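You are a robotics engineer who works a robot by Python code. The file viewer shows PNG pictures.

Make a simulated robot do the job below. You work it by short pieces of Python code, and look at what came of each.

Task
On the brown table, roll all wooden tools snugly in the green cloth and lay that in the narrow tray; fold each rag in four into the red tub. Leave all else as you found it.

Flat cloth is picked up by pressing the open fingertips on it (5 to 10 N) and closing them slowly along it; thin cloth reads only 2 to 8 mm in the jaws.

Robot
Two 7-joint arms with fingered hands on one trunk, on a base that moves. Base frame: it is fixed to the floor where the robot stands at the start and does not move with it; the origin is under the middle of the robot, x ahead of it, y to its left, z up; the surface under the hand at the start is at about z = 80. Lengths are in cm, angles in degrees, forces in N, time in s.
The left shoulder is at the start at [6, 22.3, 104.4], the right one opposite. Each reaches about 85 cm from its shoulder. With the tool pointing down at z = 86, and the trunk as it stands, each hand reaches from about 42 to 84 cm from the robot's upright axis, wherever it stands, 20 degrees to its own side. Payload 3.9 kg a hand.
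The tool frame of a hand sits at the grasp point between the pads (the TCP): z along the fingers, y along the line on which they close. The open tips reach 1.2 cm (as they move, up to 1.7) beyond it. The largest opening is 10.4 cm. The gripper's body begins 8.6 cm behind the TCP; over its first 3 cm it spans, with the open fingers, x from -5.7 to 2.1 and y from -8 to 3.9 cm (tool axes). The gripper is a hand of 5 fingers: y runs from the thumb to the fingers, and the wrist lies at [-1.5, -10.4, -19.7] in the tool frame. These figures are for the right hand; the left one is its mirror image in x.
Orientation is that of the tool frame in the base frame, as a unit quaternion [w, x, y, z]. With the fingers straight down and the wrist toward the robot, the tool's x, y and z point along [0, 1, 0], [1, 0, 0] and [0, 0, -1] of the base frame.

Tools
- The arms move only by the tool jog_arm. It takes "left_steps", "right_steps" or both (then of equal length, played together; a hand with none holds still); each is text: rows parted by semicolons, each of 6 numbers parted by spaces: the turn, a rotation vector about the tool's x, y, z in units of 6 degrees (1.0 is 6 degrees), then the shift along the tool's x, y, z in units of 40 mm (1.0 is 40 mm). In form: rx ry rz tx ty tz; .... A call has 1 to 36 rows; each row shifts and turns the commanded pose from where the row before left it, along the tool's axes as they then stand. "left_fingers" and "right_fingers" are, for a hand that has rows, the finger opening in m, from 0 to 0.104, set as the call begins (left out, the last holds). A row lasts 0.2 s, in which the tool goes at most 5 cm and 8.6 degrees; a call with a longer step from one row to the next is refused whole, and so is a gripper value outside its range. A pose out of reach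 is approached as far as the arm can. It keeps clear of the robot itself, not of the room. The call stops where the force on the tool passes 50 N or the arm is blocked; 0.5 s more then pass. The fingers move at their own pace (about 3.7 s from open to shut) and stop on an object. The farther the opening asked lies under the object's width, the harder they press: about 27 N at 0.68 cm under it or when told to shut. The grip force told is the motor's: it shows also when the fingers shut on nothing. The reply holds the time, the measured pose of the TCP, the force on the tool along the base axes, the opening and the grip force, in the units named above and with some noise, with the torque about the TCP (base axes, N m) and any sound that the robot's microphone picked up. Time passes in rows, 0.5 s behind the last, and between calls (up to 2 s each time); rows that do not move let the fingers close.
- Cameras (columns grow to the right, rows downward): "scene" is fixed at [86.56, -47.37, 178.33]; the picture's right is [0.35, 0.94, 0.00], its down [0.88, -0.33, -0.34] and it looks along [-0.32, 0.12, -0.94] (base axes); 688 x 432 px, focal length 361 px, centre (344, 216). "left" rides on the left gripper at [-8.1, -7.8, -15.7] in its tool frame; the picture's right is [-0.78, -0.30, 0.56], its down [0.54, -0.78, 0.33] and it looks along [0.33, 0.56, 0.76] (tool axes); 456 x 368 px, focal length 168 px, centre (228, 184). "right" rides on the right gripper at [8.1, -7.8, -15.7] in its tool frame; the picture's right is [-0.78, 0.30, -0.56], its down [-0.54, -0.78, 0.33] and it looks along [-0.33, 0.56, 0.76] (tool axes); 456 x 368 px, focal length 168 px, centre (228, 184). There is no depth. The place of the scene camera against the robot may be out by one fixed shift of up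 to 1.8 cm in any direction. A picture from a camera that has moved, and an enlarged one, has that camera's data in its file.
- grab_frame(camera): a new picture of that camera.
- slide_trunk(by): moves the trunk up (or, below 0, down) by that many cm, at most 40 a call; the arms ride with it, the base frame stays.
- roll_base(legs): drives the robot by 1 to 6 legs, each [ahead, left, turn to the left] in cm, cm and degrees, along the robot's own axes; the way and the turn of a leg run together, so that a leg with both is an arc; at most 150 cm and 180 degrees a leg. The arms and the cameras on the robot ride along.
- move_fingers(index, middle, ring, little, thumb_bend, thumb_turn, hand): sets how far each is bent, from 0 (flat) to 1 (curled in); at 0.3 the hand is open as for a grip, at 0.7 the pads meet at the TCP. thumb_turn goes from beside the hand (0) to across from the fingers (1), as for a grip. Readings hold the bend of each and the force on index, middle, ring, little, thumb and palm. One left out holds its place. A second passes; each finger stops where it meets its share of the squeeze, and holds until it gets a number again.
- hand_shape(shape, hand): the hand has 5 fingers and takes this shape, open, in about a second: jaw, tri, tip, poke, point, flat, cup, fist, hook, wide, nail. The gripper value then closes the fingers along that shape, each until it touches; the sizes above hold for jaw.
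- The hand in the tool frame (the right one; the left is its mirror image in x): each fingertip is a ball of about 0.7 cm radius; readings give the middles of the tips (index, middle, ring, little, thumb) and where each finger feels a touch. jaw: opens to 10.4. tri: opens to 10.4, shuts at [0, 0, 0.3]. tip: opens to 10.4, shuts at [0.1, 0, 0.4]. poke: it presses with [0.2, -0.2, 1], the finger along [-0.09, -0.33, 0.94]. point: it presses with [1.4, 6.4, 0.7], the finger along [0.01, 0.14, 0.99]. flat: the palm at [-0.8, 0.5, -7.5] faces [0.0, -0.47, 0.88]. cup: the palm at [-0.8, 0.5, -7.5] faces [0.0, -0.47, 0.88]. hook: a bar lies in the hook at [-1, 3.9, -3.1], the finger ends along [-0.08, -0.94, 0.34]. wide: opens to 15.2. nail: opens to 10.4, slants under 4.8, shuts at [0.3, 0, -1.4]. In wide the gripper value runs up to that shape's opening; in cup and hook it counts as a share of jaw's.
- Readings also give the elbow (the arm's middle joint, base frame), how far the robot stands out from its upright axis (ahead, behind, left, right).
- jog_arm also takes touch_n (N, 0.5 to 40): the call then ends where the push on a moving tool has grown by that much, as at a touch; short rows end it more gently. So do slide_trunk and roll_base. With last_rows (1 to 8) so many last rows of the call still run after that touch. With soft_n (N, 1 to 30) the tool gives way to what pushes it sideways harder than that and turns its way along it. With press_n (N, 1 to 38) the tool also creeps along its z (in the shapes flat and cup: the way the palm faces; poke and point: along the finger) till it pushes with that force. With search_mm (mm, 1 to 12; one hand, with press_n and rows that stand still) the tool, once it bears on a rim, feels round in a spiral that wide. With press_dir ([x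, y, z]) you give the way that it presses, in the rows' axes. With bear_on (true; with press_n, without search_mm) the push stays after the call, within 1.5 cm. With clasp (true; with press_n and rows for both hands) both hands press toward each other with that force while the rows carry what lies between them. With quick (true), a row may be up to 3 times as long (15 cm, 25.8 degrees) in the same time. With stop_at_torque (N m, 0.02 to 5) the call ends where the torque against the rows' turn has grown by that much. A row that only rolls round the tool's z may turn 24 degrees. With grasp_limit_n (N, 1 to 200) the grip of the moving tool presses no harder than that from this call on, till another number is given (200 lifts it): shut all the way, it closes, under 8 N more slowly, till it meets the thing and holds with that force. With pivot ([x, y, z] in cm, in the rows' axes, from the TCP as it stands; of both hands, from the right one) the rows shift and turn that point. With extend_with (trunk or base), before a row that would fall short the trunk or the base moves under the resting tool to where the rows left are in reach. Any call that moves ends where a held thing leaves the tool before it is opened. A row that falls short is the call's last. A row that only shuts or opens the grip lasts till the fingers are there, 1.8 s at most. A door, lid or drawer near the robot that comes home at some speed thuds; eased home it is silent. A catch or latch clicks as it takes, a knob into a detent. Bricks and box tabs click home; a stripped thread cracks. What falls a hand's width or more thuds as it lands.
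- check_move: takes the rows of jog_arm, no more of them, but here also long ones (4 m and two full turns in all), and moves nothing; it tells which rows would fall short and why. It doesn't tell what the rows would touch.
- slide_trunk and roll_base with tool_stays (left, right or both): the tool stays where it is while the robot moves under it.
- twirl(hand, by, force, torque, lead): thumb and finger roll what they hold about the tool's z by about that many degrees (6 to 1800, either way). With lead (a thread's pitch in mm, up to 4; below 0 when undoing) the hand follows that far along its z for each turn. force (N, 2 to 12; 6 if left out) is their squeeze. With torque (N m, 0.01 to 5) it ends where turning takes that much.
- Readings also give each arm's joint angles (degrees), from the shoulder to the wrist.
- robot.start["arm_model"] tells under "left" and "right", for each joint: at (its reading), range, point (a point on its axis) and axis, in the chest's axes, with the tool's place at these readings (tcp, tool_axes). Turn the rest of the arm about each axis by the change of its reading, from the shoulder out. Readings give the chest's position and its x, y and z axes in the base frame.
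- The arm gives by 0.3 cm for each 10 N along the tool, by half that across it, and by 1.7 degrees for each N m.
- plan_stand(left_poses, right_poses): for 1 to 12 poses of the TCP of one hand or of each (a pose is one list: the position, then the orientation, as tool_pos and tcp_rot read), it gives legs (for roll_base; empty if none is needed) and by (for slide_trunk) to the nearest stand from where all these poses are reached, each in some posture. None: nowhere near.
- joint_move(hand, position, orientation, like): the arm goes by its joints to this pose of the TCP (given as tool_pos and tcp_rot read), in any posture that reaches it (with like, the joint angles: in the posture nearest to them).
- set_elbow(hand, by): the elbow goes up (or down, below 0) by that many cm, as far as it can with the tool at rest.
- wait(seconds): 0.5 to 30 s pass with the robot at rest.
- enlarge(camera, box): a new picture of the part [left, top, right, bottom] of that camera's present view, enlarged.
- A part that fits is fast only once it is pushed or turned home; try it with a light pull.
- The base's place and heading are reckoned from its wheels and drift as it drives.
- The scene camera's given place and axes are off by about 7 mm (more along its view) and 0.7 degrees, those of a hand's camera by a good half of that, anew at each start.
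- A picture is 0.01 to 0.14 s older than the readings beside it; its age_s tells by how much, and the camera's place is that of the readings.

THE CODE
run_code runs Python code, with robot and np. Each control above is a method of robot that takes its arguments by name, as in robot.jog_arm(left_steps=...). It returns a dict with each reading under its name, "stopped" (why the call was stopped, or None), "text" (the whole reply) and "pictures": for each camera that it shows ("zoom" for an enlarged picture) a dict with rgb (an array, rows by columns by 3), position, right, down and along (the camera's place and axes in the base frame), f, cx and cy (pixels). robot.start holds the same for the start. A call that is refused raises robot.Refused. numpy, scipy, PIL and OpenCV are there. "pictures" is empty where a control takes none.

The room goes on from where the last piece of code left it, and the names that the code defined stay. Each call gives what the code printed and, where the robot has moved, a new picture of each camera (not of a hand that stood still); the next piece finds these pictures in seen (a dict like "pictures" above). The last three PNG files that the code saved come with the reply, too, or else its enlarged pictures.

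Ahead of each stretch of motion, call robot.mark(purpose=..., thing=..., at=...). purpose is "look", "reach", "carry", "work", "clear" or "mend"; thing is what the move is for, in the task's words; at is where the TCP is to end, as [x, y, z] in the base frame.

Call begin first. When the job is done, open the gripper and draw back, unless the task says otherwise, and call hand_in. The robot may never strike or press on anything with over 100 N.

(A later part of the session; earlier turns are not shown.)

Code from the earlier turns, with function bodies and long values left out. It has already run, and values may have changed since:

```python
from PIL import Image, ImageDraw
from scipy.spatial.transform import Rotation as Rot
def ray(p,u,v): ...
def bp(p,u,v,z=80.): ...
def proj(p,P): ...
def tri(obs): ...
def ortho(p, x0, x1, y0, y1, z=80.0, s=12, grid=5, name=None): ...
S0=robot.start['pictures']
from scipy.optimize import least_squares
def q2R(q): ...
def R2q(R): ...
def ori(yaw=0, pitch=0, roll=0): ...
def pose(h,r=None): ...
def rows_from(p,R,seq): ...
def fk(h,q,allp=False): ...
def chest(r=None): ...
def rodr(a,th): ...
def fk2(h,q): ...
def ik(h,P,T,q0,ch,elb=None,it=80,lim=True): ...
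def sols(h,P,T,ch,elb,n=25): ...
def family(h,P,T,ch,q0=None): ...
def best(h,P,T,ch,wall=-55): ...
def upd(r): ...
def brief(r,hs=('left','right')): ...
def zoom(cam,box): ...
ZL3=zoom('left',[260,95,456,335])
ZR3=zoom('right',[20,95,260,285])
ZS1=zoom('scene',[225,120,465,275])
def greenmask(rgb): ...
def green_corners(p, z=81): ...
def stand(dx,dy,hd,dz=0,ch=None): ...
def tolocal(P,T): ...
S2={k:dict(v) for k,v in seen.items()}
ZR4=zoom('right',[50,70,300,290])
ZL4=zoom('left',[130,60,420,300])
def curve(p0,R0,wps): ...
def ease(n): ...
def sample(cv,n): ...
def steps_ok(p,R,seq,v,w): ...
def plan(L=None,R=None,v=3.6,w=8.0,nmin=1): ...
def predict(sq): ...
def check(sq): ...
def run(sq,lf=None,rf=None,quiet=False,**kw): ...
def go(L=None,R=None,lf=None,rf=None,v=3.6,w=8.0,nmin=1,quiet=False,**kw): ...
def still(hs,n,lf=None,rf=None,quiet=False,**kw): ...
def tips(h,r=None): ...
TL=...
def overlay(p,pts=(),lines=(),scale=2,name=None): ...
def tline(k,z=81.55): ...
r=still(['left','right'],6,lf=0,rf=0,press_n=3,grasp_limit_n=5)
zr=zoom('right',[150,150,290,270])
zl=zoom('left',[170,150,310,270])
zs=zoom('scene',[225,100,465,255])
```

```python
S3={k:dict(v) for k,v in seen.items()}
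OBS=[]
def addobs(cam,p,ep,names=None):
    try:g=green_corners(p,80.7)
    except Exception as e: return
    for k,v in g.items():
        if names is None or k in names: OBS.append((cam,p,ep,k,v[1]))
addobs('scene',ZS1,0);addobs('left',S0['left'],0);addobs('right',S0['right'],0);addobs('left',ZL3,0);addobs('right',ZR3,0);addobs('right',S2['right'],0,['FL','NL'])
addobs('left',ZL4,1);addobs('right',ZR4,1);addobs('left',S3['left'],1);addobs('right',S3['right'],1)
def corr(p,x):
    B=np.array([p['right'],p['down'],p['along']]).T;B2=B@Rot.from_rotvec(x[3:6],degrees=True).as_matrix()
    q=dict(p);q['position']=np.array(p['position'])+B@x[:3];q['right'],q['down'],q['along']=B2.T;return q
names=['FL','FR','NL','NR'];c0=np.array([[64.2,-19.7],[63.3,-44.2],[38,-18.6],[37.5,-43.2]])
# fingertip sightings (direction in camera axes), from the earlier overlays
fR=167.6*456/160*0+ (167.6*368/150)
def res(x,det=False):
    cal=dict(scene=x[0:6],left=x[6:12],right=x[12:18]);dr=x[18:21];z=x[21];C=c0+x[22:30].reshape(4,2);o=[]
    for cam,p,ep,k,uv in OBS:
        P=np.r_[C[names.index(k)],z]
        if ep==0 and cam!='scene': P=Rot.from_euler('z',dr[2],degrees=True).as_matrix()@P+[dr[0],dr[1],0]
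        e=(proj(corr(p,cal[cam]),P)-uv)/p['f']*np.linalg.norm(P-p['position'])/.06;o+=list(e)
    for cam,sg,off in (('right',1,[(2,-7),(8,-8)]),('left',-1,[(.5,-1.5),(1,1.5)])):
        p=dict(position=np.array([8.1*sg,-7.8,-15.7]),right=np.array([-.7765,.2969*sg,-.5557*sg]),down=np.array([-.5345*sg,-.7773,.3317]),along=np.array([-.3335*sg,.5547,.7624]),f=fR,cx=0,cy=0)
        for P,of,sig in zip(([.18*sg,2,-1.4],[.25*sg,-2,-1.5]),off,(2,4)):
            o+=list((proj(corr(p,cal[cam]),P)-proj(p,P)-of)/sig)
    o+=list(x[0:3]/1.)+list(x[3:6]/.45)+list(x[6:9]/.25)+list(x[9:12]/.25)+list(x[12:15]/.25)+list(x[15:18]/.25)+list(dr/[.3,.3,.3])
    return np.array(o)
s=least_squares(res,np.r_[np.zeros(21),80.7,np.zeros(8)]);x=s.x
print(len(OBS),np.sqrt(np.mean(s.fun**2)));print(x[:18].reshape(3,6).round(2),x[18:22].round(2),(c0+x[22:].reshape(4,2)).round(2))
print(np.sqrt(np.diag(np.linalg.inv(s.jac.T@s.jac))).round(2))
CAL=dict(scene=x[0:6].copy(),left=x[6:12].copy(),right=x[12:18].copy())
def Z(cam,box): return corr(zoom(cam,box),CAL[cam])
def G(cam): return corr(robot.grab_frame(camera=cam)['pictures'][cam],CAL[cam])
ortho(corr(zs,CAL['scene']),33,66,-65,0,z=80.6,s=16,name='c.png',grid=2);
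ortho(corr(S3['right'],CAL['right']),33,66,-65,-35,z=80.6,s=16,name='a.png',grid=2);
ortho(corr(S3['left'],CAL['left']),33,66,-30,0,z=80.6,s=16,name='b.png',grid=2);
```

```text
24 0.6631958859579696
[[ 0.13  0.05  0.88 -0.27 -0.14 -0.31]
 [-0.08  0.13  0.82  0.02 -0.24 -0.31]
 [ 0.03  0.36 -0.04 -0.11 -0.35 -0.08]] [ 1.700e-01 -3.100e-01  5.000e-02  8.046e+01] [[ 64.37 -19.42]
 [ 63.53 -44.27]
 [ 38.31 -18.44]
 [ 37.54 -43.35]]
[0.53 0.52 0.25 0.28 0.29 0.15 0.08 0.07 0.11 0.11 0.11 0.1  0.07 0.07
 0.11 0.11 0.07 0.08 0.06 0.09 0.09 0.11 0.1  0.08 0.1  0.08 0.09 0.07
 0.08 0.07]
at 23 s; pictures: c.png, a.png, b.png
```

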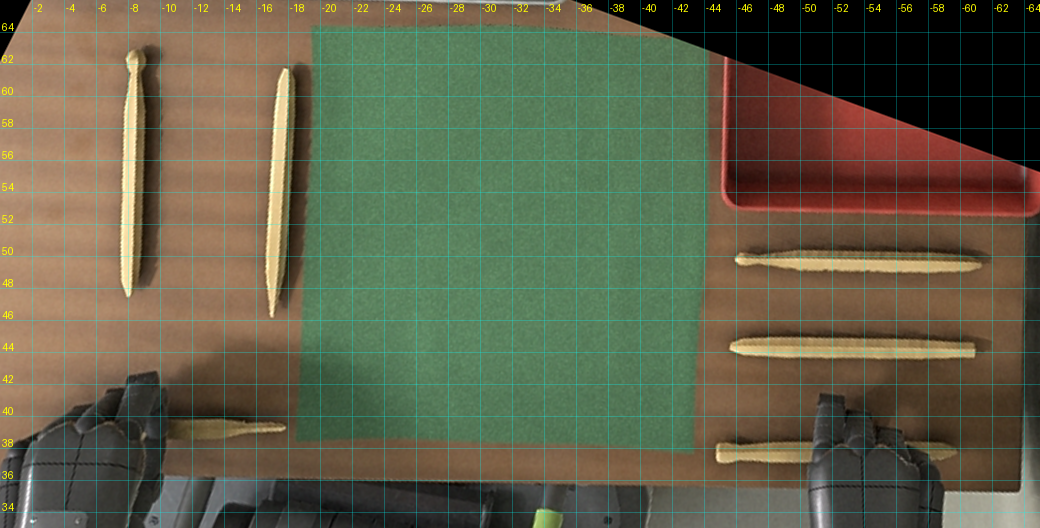

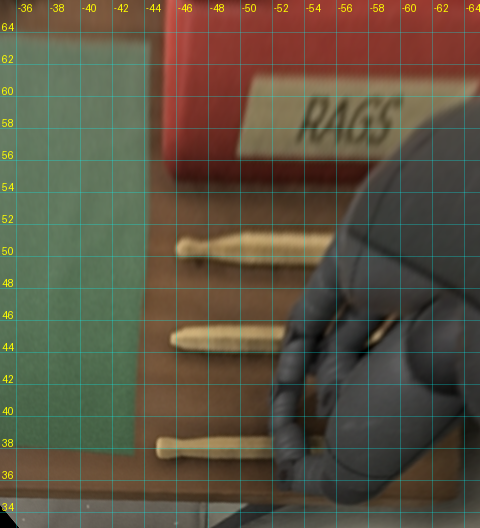

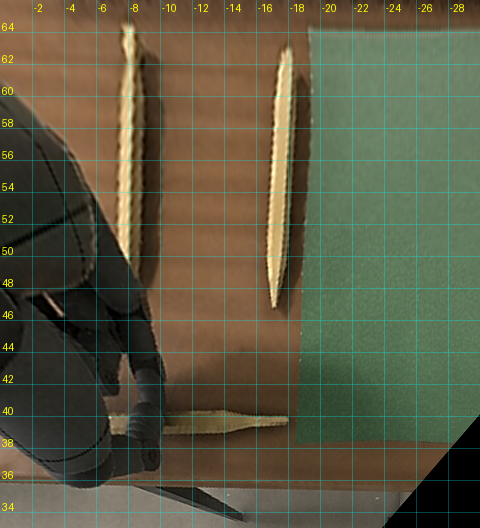

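```python
robot.mark(purpose='mend',thing='wooden tools',at=[38.0,-52.3,79.6])
r=go(L=[([39.5,-9.9,81.0],ori(-.5))],R=[([38.05,-52.4,81.0],ori(-.7))],lf=2.7,rf=2.7,nmin=5)
r=go(L=[([39.5,-9.9,79.7],ori(-.5))],R=[([38.05,-52.4,79.7],ori(-.7))],v=.5,touch_n=3)
print(tips('right')[[0,4]].round(2),tips('left')[[0,4]].round(2))
r=still(['left','right'],6,press_n=3);print(tips('right')[[0,4]].round(2),tips('left')[[0,4]].round(2))
overlay(Z('right',[150,150,290,270]),name='a.png');overlay(Z('left',[170,150,310,270]),name='b.png');
```

```text
t 23.9 stopped: None
  left pos [39.46, -9.87, 80.91] F [0.6, 0.4, 0.4] w 2.7 gf 0.0 ff [0.0, 0.0, 0.0, 0.1, 0.0, 0.1] elb [35.1, 21.2, 104.5] q [56, 31, -98, 121, 15, -94, 104]
  right pos [38.06, -52.48, 80.87] F [-0.6, -0.2, -0.1] w 2.7 gf 0.1 ff [0.1, 0.0, 0.0, 0.0, 0.0, 0.0] elb [-1.7, -50.3, 93.5] q [-3, 31, 7, 111, 35, -70, -4]
t 25.1 stopped: None
  left pos [39.47, -9.96, 79.68] F [0.1, 0.3, 0.3] w 2.7 gf 0.0 ff [0.1, 0.1, 0.1, 0.0, 0.1, 0.0] elb [34.7, 21.1, 104.0] q [55, 30, -98, 120, 14, -93, 104]
  right pos [38.07, -52.38, 79.71] F [-0.8, 0.2, -0.2] w 2.7 gf 0.0 ff [0.0, 0.0, 0.0, 0.1, 0.0, 0.0] elb [-1.9, -49.9, 93.3] q [-4, 30, 6, 109, 35, -68, -4]
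[[ 40.1  -52.18  81.11]
 [ 35.81 -52.21  81.22]] [[ 41.5  -10.19  81.06]
 [ 37.32 -10.15  81.21]]
t 26.5 stopped: None
  left pos [39.45, -9.92, 79.3] F [0.7, 0.4, 3.0] w 2.75 gf 0.0 ff [2.7, 0.0, 0.1, 0.1, 0.0, 0.0] elb [34.6, 21.1, 103.8] q [54, 30, -98, 119, 13, -92, 104]
  right pos [38.07, -52.31, 79.28] F [-0.4, 0.9, 3.5] w 2.73 gf 0.1 ff [2.0, 0.1, 0.1, 0.1, 1.4, 0.0] elb [-2.0, -49.7, 93.2] q [-4, 30, 6, 109, 35, -67, -5]
[[ 40.05 -52.13  80.67]
 [ 35.81 -52.14  80.79]] [[ 41.47 -10.14  80.68]
 [ 37.29 -10.1   80.83]]
at 27 s; pictures: scene, right, left, a.png, b.png
```

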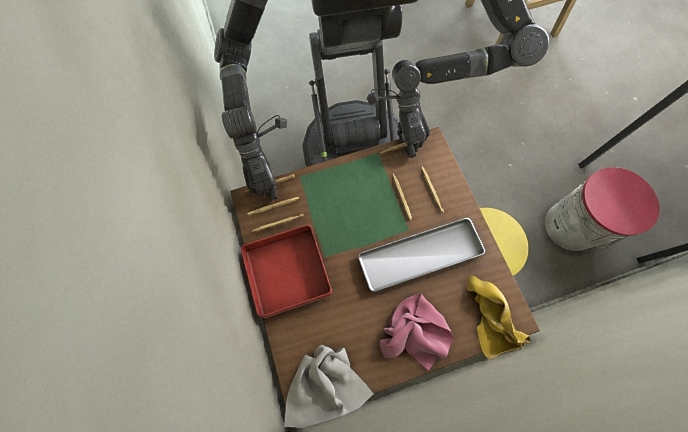

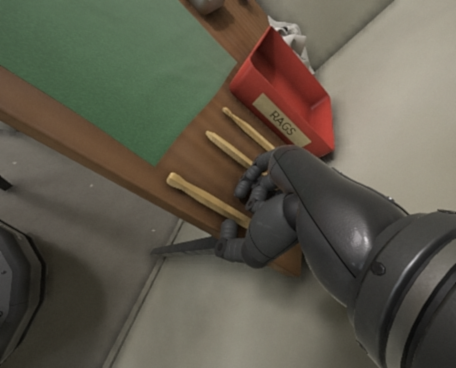

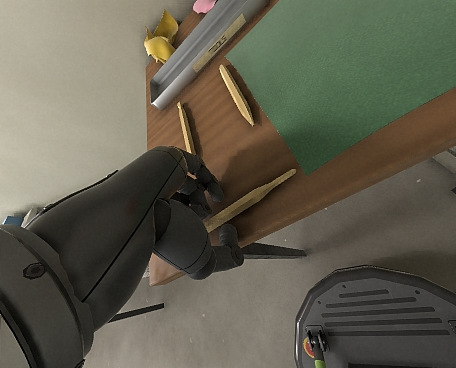

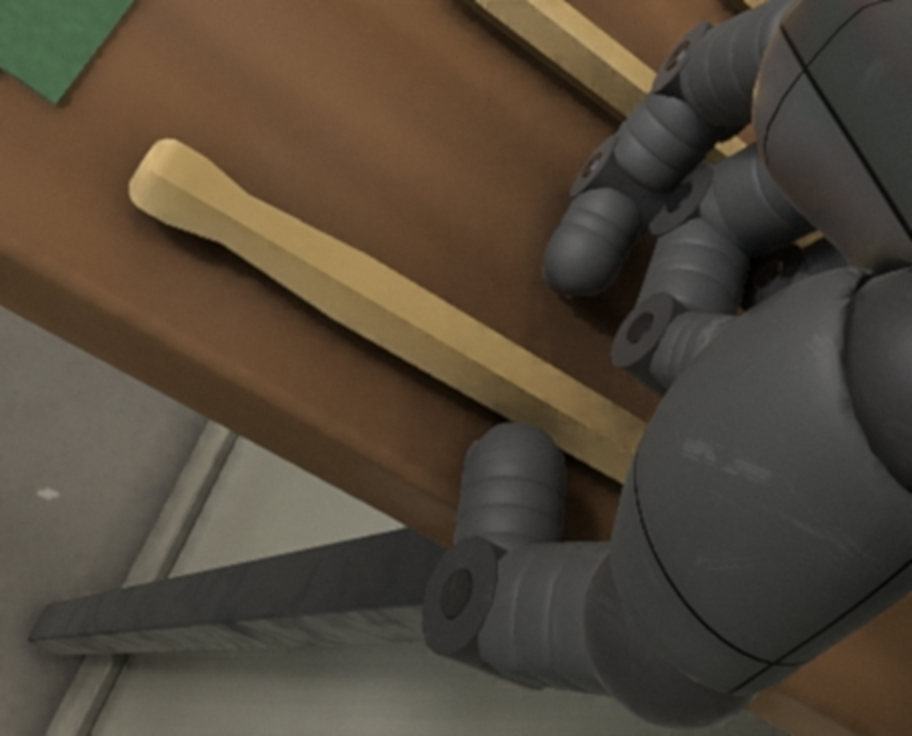

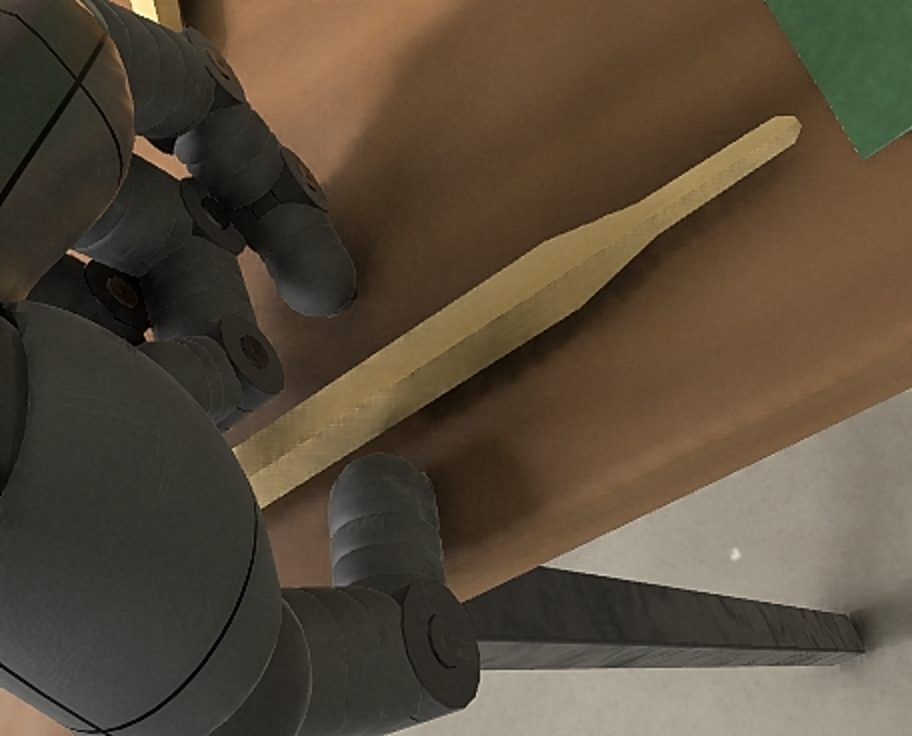

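```python
robot.mark(purpose='reach',thing='wooden tools',at=[38.0,-52.3,79.3])
r=still(['left','right'],3,lf=0,rf=0,press_n=3,grasp_limit_n=5);print(tips('right')[[0,4]].round(2),tips('left')[[0,4]].round(2))
if r['left_gripper_width']>.5 and r['right_gripper_width']>.5:
    robot.mark(purpose='carry',thing='wooden tools',at=[46.5,-31.3,80])
    pl,pr=pose('left')[0],pose('right')[0]
    r=go(L=[(pl+[0,0,3.5],None)],R=[(pr+[0,0,3.5],None)],v=.9)
    overlay(Z('right',[120,120,300,270]),name='a.png');overlay(Z('left',[160,120,340,270]),name='b.png');
```

```text
t 28.7 stopped: None
  left pos [39.5, -9.91, 79.33] F [1.0, 0.3, 3.2] w 0.78 gf 5.3 ff [5.7, 0.0, 0.0, 0.0, 3.8, 0.0] elb [34.6, 21.1, 103.8] q [54, 30, -98, 119, 14, -92, 104]
  right pos [38.06, -52.28, 79.24] F [-0.2, -0.6, 4.1] w 0.86 gf 5.2 ff [7.2, 0.0, 0.0, 0.0, 5.1, 0.1] elb [-2.0, -49.7, 93.2] q [-4, 30, 6, 109, 35, -67, -5]
[[ 39.04 -51.9   80.67]
 [ 36.71 -51.97  80.75]] [[ 40.44 -10.35  80.76]
 [ 38.08 -10.23  80.84]]
t 30.4 stopped: None
  left pos [39.48, -9.96, 82.75] F [0.2, 0.4, 0.1] w 0.73 gf 5.0 ff [3.3, 0.0, 0.1, 0.0, 2.8, 0.1] elb [35.2, 21.3, 104.9] q [56, 31, -95, 124, 17, -97, 103]
  right pos [38.1, -52.34, 82.62] F [-0.2, -0.1, -0.5] w 0.76 gf 5.2 ff [3.2, 0.0, 0.1, 0.0, 2.9, 0.1] elb [-1.4, -50.8, 93.8] q [-2, 32, 7, 113, 36, -72, -2]
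at 30 s; pictures: scene, right, left, a.png, b.png
```

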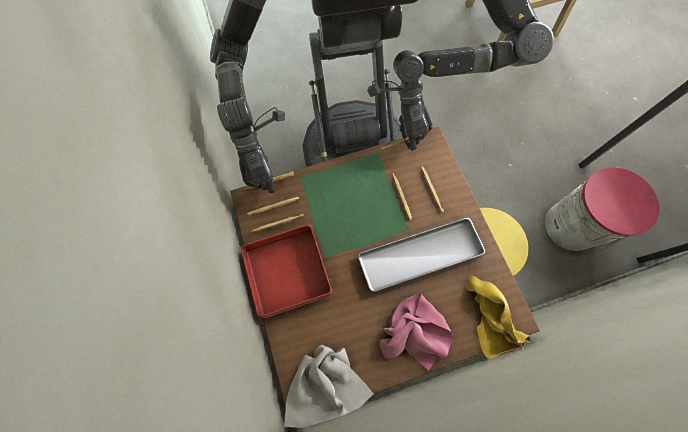

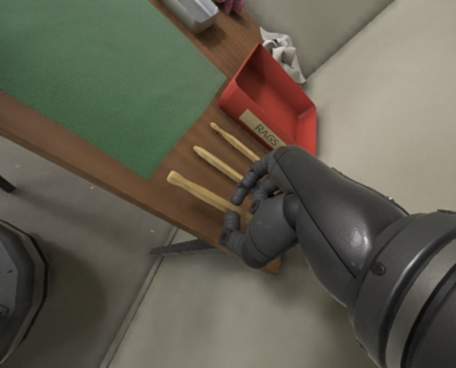

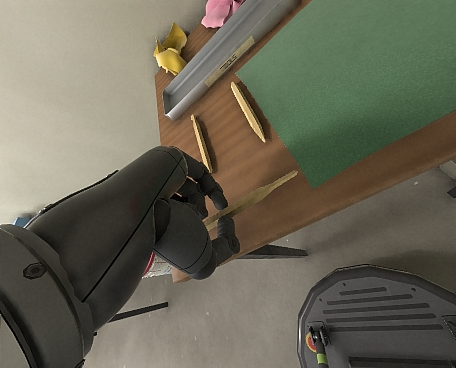

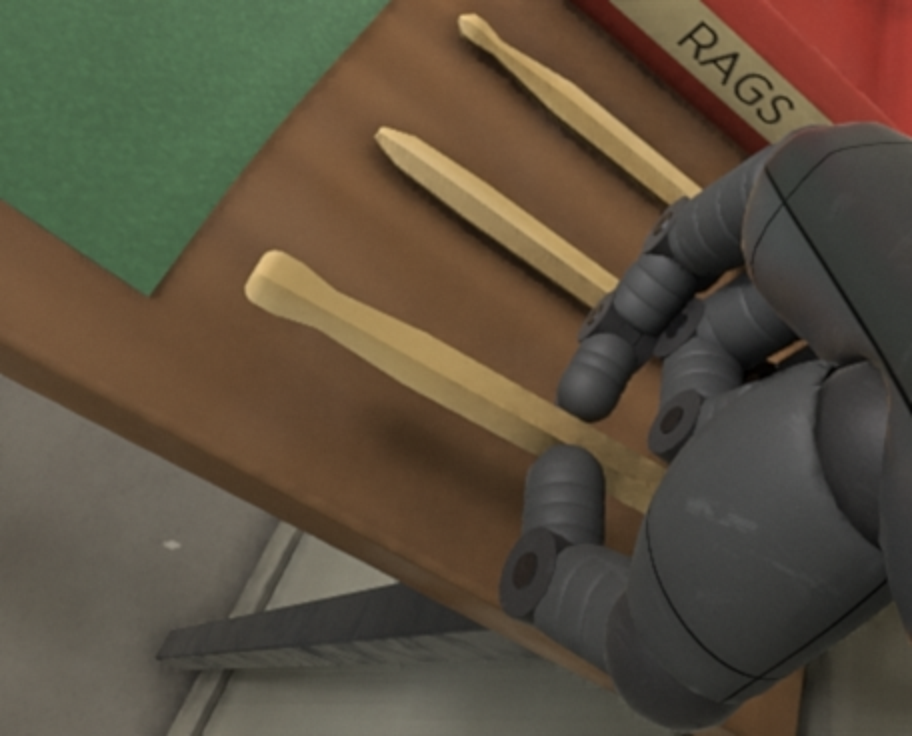

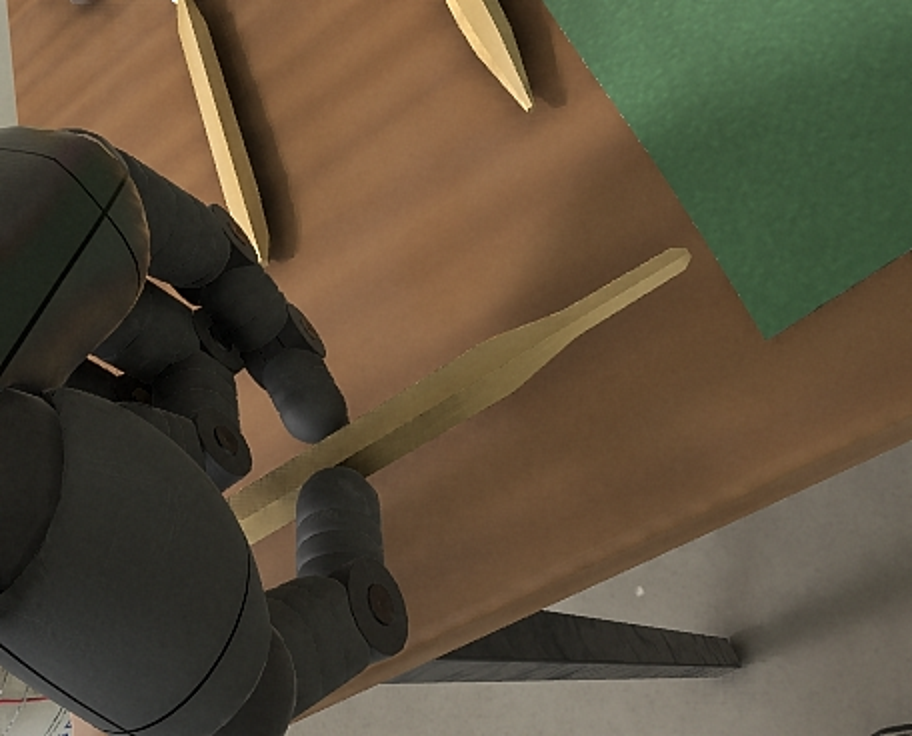

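```python
robot.mark(purpose='carry',thing='wooden tools',at=[45.9,-31.4,79.7])
sq=plan(R=[([43,-38,83.2],ori(-2)),([45.9,-31.4,80.5],ori(-2.5))],v=2.8);predict(sq)
r=run(sq)
r=go(R=[([45.9,-31.4,79.4],ori(-2.5))],v=.3,touch_n=2);print(tips('right')[[0,4]].round(2))
overlay(Z('right',[100,100,320,280]),name='a.png');
```

```text
right n 10 err 0.0 margin 27.0 elb ymin -50.3 end [ 11.   9. -20. 108.   3. -78.  16.] [  8. -39.  90.]
t 32.9 stopped: None
  right pos [45.9, -31.27, 80.51] F [-0.8, -0.4, -0.4] w 0.7 gf 5.4 ff [3.8, 0.1, 0.1, 0.0, 3.5, 0.0] elb [8.1, -40.7, 90.2] q [12, 12, -23, 108, 5, -78, 19]
t 35.0 stopped: stopped in row 6 (right hand): the force on the tool changed by as much as was asked; the commanded pose now lies on the row's line, as far along as the tool got
  right pos [45.91, -31.48, 79.59] F [-0.3, -0.2, 0.6] w 0.7 gf 5.5 ff [4.8, 0.1, 0.1, 0.1, 4.6, 0.0] elb [7.7, -40.7, 90.1] q [11, 12, -23, 108, 4, -76, 19]
[[ 46.75 -31.2   80.99]
 [ 44.65 -31.1   81.15]]
at 35 s; pictures: scene, right, a.png
```

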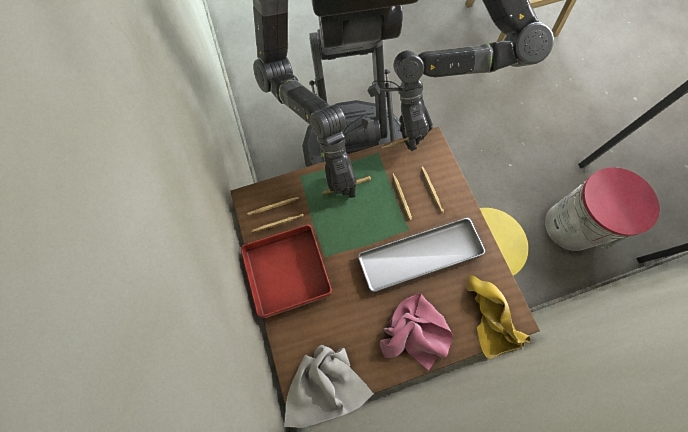

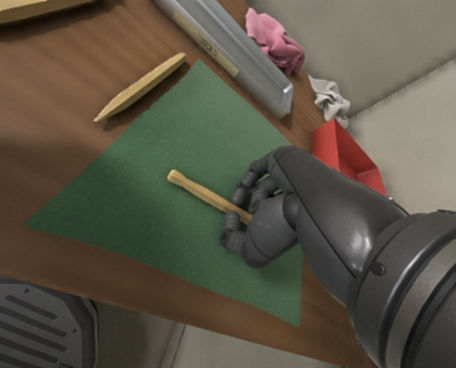

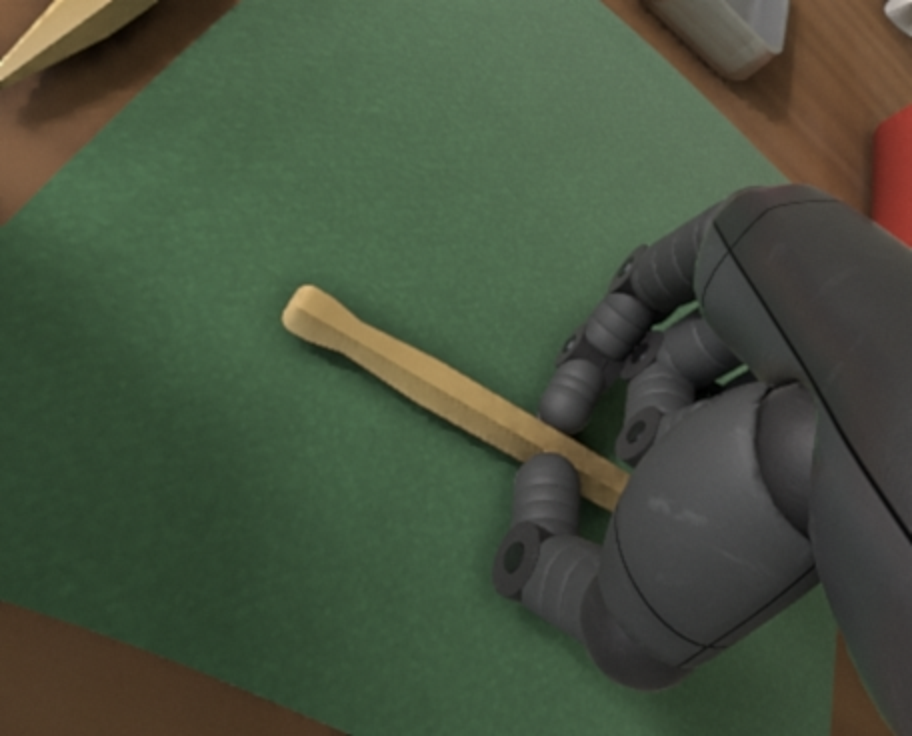

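```python
def seg(p,R,wps,v=3.6,w=8.,nmin=1):
    cv=curve(p,R,wps)
    for n in range(nmin,300):
        s=sample(cv,n)
        if steps_ok(p,R,s,v,w):return s
def build(h,*parts):
    p,R=pose(h);out=[]
    for pt in parts:
        if isinstance(pt,int): out+=[(p,R)]*pt
        else:
            wps,kw=(pt if isinstance(pt,tuple) else (pt,{}));s=seg(p,R,wps,**kw);out+=s;p,R=s[-1]
    return out
def both(l=None,r=None):
    sq={h:list(s) for h,s in (('left',l),('right',r)) if s is not None};n=max(len(s) for s in sq.values())
    return {h:s+[s[-1]]*(n-len(s)) for h,s in sq.items()}
def bodypts(h,P,T):
    sg=1 if h=='right' else -1
    cam=np.array([8.1*sg,-7.8,-15.7]);fl=np.array([-1.5*sg,-7.5,-15.9])
    L=[(cam,2.2),((cam+fl)/2,1),(cam*.75+fl*.25,1),([-1.5*sg,-10.4,-19.7],5),(fl,3.5),([-1.5*sg,-4.5,-12],3.8),([-1.5*sg,-1,-8.5],4),([-1.5*sg,2,-5],3),([0,0,0],1.5),([0,-3.5,-5],2)]
    return np.array([P+T@np.array(a) for a,b in L]),np.array([b for a,b in L])
def gap(sq):
    n=len(next(iter(sq.values())));g=[]
    for i in range(n):
        A,ra=bodypts('left',*(sq['left'][i] if 'left' in sq else pose('left')));B,rb=bodypts('right',*(sq['right'][i] if 'right' in sq else pose('right')))
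        g.append((np.linalg.norm(A[:,None]-B[None],axis=2)-ra[:,None]-rb[None]).min())
    return round(min(g),1),int(np.argmin(g))
robot.mark(purpose='reach',thing='wooden tools',at=[44.3,-53.3,79.3])
sq=both(build('left',7,([([45,-22,83.3],ori(-1.5)),([48.1,-30.2,82.5],ori(-2)),([48.3,-31,79.8],ori(-2))],dict(v=2.6))),
        build('right',2,([([45.9,-31.6,82.8],None),([45,-42,84],ori(-2)),([44.4,-52.6,83],ori(-1)),([44.4,-53.3,81],ori(-1))],dict(v=3.2))))
print(gap(sq));predict(sq);print(check(sq))
r=run(sq,rf=2.5)
zs=Z('scene',[225,100,465,255]);ortho(zs,33,66,-65,0,z=80.7,s=16,name='c.png',grid=2)
overlay(Z('right',[120,120,300,270]),name='a.png');overlay(Z('left',[160,120,340,270]),name='b.png');
```

```text
(np.float64(2.8), 19)
left n 20 err 0.0 margin 17.0 elb ymin 0.6 end [ 60.  -6. -91.  70.  23. -82.  92.] [ 35.   1. 105.]
right n 20 err 0.0 margin 32.0 elb ymin -51.6 end [ 10.  32.  -1.  98.  35. -68.  -3.] [  4. -51.  94.]
every row is in reach
t 40.3 stopped: None
  left pos [48.38, -31.17, 80.11] F [0.6, 0.9, 7.0] w 0.7 gf 4.8 ff [5.3, 0.0, 0.1, 0.1, 12.5, 0.1] elb [35.6, 0.7, 104.9] q [60, -6, -91, 71, 23, -82, 92]
  right pos [44.34, -53.36, 80.98] F [-0.3, -0.2, -0.1] w 2.48 gf 0.0 ff [0.0, 0.0, 0.0, 0.1, 0.0, 0.0] elb [4.5, -51.6, 94.3] q [10, 32, -2, 99, 35, -69, -3]
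at 40 s; pictures: scene, right, left, c.png, a.png, b.png
```

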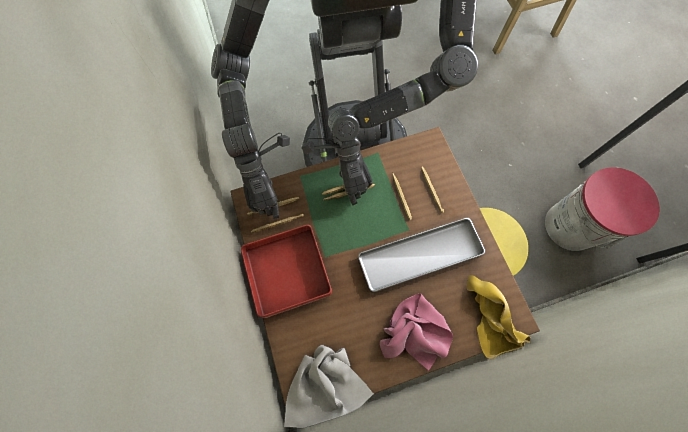

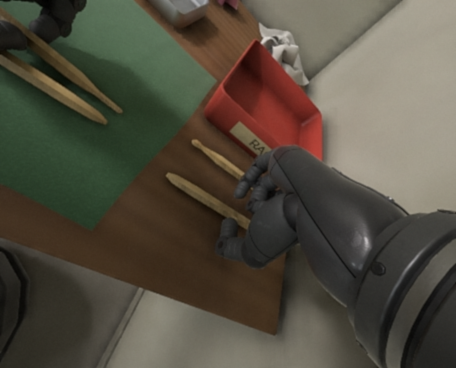

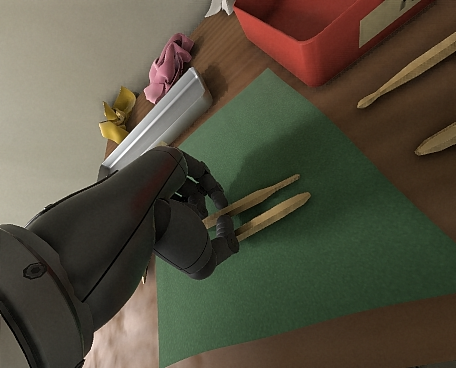

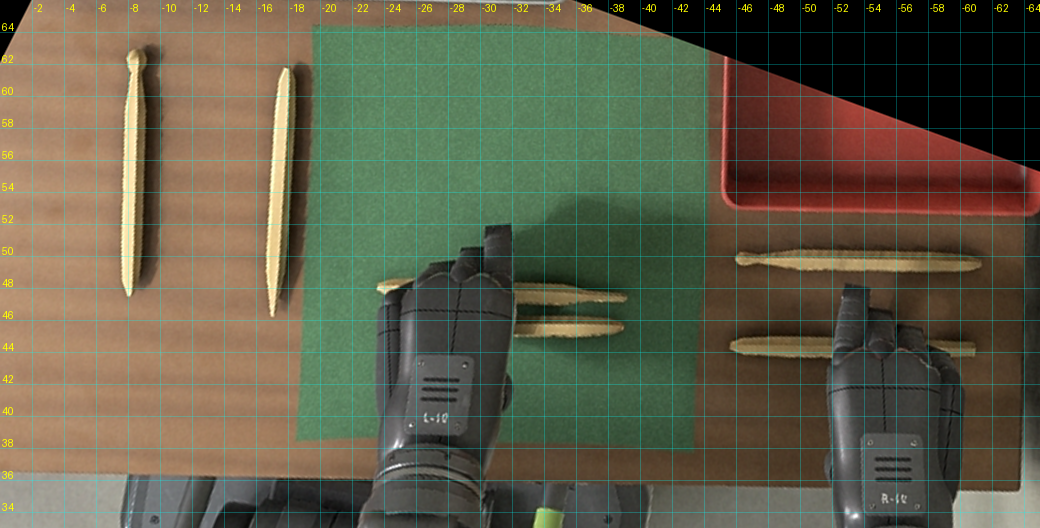

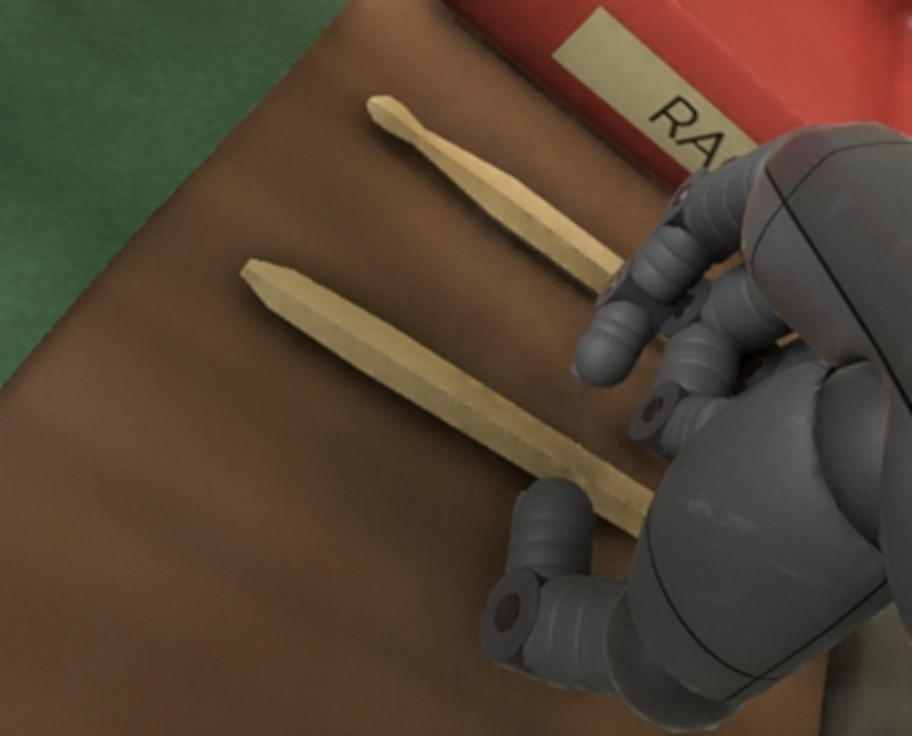

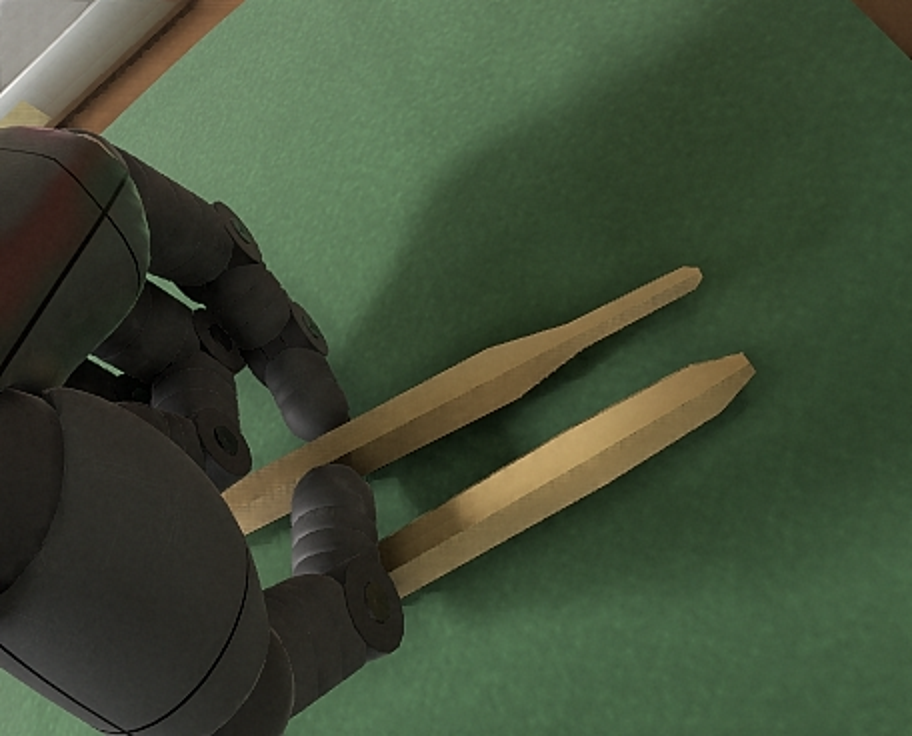

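```python
robot.mark(purpose='reach',thing='wooden tools',at=[54,-17.2,79.3])
sq=both(build('left',([([48.4,-31.1,80.5],None)],dict(nmin=3)),([([48.5,-31,83.2],None),([51.5,-24,84.5],ori(-45)),([54,-17.2,82],ori(-92))],dict(v=3.2))),
        build('right',([([44.35,-53.3,79.35],ori(-1))],dict(v=.6))))
print(gap(sq));predict(sq);print(check(sq))
r=run(sq,lf=2.1)
r=still(['right'],3,rf=0,press_n=3,grasp_limit_n=5);print(tips('right')[[0,4]].round(2))
zl=Z('left',[130,110,340,280]);overlay(zl,[(t,.7) for t in tips('left')[[0,4]]],name='b.png')
ortho(G('left'),40,66,-42,-5,z=80.6,s=20,name='a.png',grid=2)
zs=Z('scene',[225,100,465,255]);ortho(zs,33,66,-65,0,z=80.7,s=16,name='c.png',grid=2);print(tips('left')[[0,4]].round(2))
```

```text
(np.float64(2.7), 0)
left n 17 err 0.0 margin 17.0 elb ymin 0.5 end [ 70.  24. -92.  71. 103. -45. -48.] [ 39.  17. 111.]
right n 17 err 0.0 margin 46.0 elb ymin -51.5 end [  9.  31.  -2.  97.  35. -66.  -4.] [  4. -51.  94.]
every row is in reach
t 45.0 stopped: None
  left pos [53.89, -17.05, 81.73] F [0.0, 0.1, -0.3] w 2.08 gf 0.0 ff [0.0, 0.0, 0.0, 0.1, 0.0, 0.0] elb [39.0, 17.3, 109.8] q [69, 25, -90, 71, 101, -46, -48]
  right pos [44.29, -53.29, 79.41] F [-0.3, -0.1, -0.2] w 2.48 gf 0.0 ff [0.0, 0.0, 0.1, 0.0, 0.1, 0.1] elb [4.1, -51.2, 94.0] q [9, 32, -2, 98, 34, -66, -4]
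t 47.4 stopped: None
  right pos [44.32, -53.34, 79.38] F [-1.7, -0.6, 3.0] w 0.84 gf 5.0 ff [5.0, 0.0, 0.1, 0.1, 6.3, 0.0] elb [4.2, -51.2, 94.0] q [9, 32, -2, 97, 34, -66, -4]
[[ 45.25 -53.01  80.84]
 [ 42.96 -53.    80.94]]
[[ 53.69 -18.82  83.03]
 [ 53.8  -15.13  83.19]]
at 47 s; pictures: scene, right, left, b.png, a.png, c.png
```

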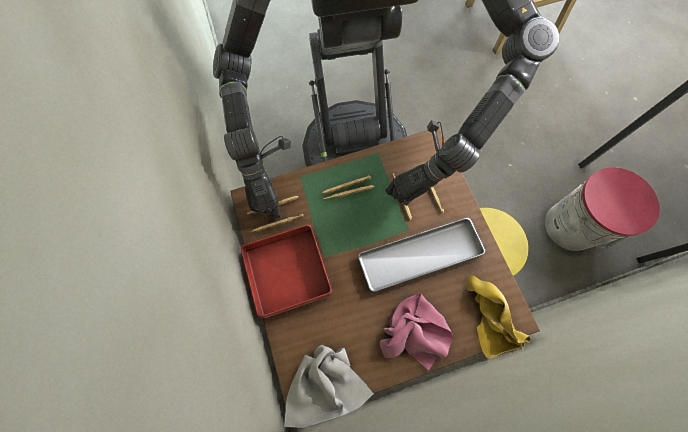

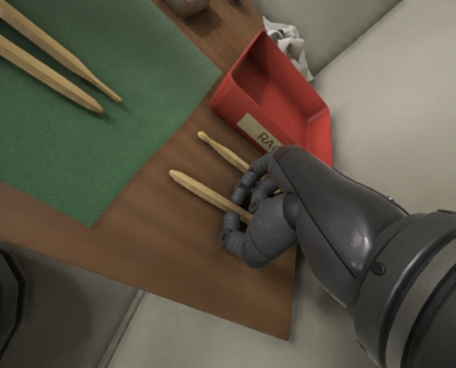

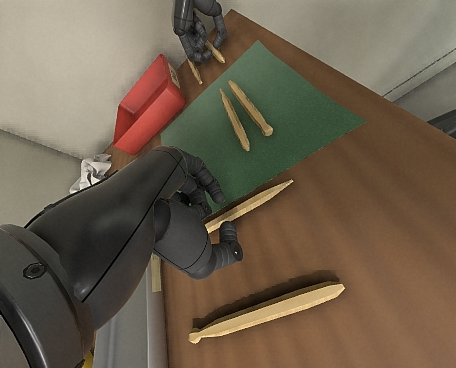

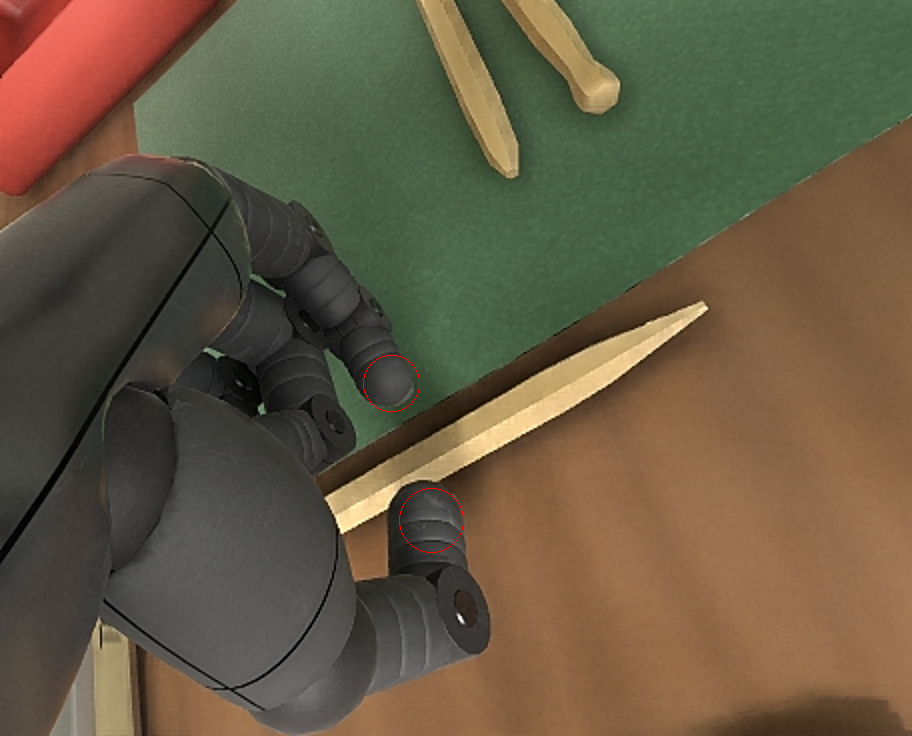

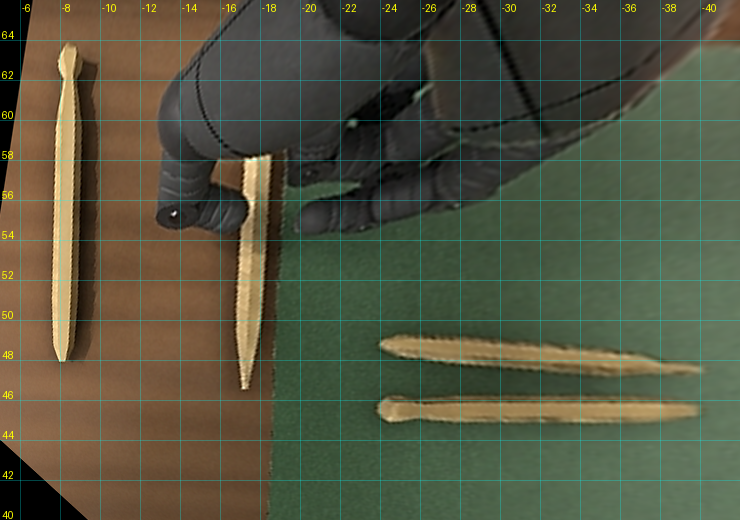

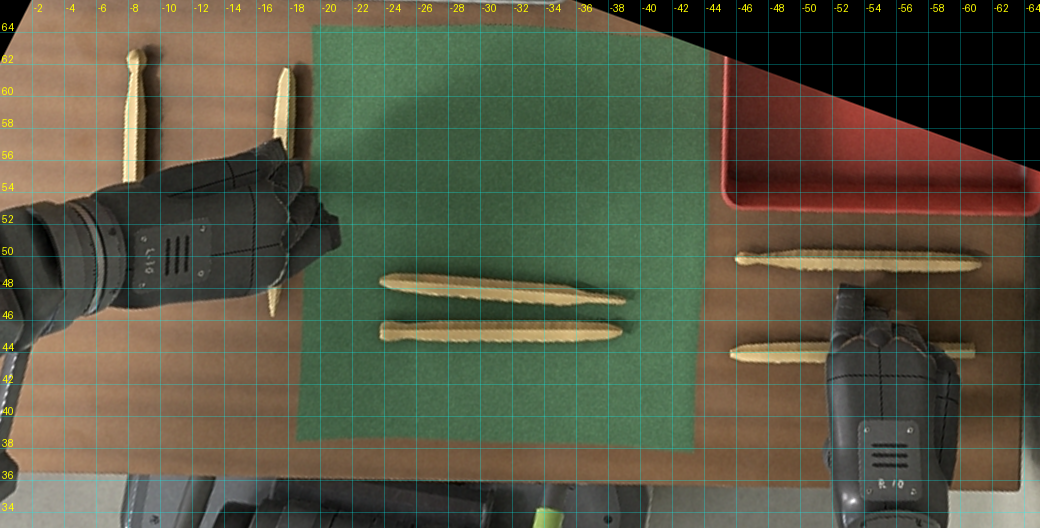

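```python
robot.mark(purpose='carry',thing='wooden tools',at=[46.9,-31.2,80.8])
pr=pose('right')[0]
sq=both(build('left',([([54.2,-17.2,79.4],ori(-92))],dict(v=.6))),
        build('right',([(pr+[0,0,2.4],None)],dict(v=.9)),([([45.8,-42,83.8],ori(-2)),([46.9,-32,82.8],ori(-2.5)),([46.9,-31.3,80.85],ori(-2.5))],dict(v=2.8))))
print(gap(sq));predict(sq)
r=run(sq)
r=still(['left'],3,lf=0,press_n=3,grasp_limit_n=5);print(tips('left')[[0,4]].round(2))
overlay(Z('right',[120,120,300,270]),name='a.png');overlay(Z('left',[160,100,340,270]),name='b.png');
```

```text
(np.float64(9.3), 15)
left n 16 err 0.0 margin 45.0 elb ymin 16.2 end [ 66.  22. -90.  67. 102. -45. -51.] [ 39.  16. 109.]
right n 16 err 0.0 margin 33.0 elb ymin -51.8 end [ 14.  12. -23. 107.   5. -78.  19.] [  9. -41.  90.]
t 51.9 stopped: None
  left pos [54.22, -17.24, 79.43] F [0.1, 0.5, -0.1] w 2.13 gf 0.0 ff [0.0, 0.0, 0.0, 0.0, 0.0, 0.1] elb [38.9, 16.3, 108.9] q [67, 23, -91, 67, 102, -44, -50]
  right pos [47.02, -31.3, 80.7] F [-0.7, 0.2, -0.3] w 0.76 gf 4.7 ff [3.6, 0.0, 0.0, 0.0, 3.2, 0.0] elb [9.3, -41.3, 90.49] q [14, 13, -25, 107, 5, -78, 21]
t 53.7 stopped: None
  left pos [54.25, -17.26, 79.39] F [-0.3, 0.9, 3.8] w 0.78 gf 5.1 ff [5.2, 0.0, 0.0, 0.0, 6.5, 0.0] elb [38.9, 16.2, 108.9] q [67, 22, -91, 67, 102, -44, -50]
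[[ 53.81 -18.23  80.76]
 [ 53.99 -15.96  81.  ]]
at 54 s; pictures: scene, right, left, a.png, b.png
```

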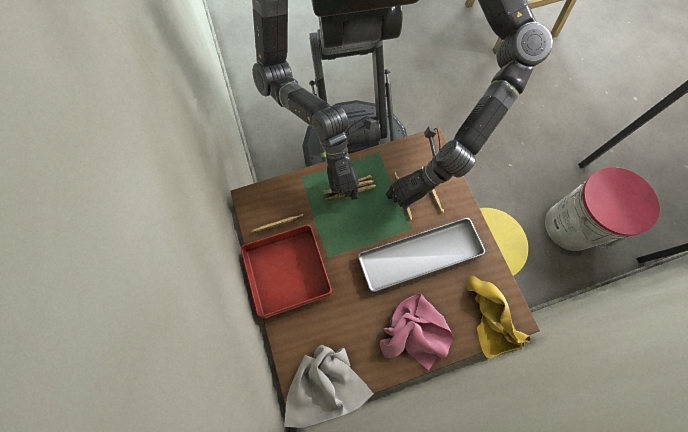

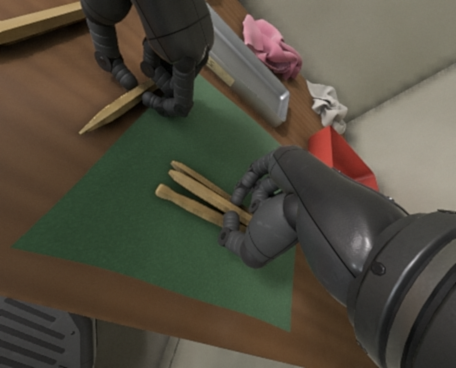

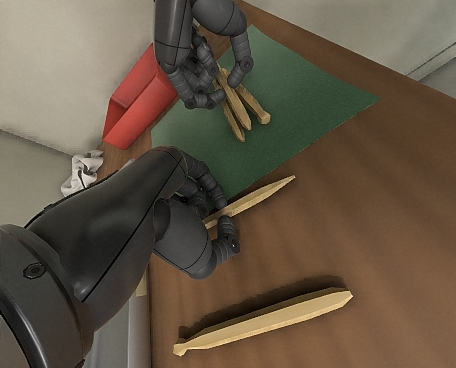

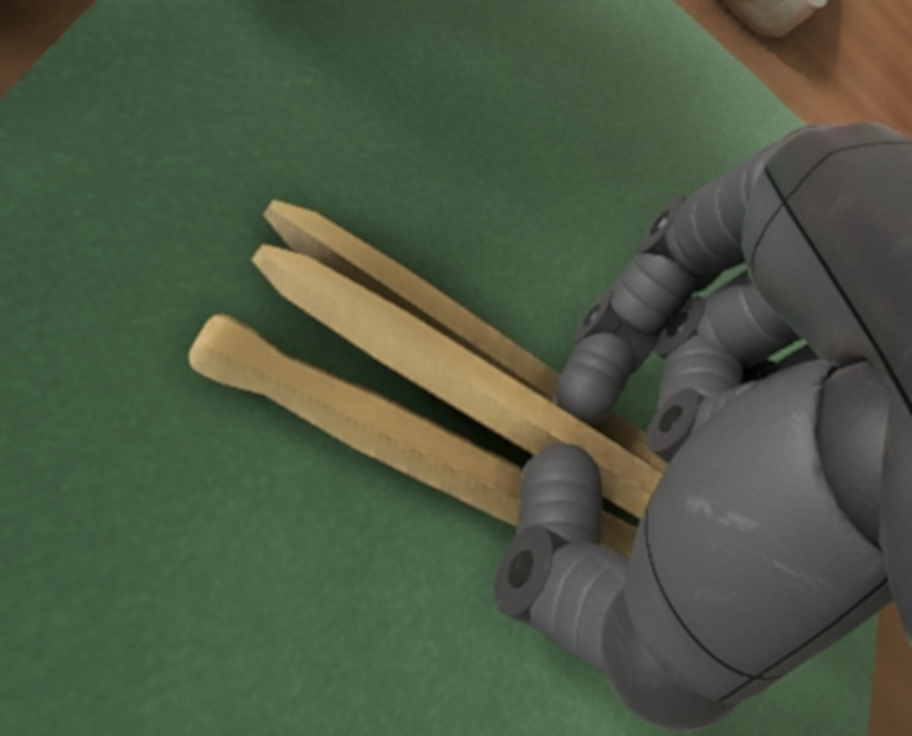

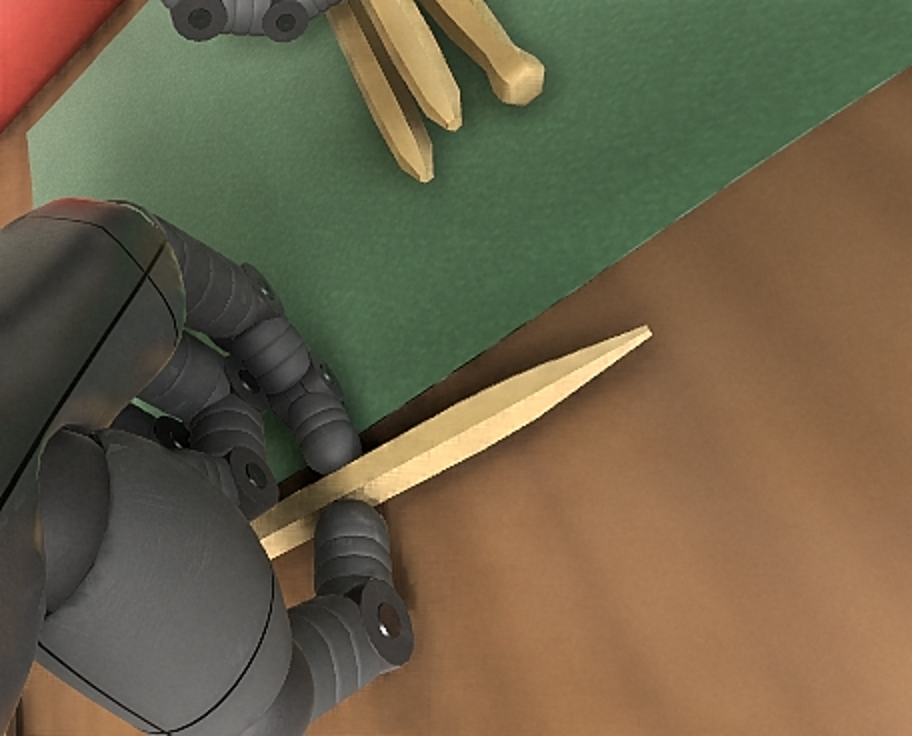

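```python
zl=Z('left',[130,0,290,130]);pr,Rr=pose('right')
lines=[]
for yy in (0,2,3,4,5,6): lines.append((pr+Rr@[0.6,yy,-1],pr+Rr@[0.6,yy,-9]))
for zz in (-1,-3,-5,-7,-9): lines.append((pr+Rr@[0.6,0,zz],pr+Rr@[0.6,6,zz]))
overlay(zl,[],lines,name='a.png');
```

```text
at 54 s; pictures: a.png
```

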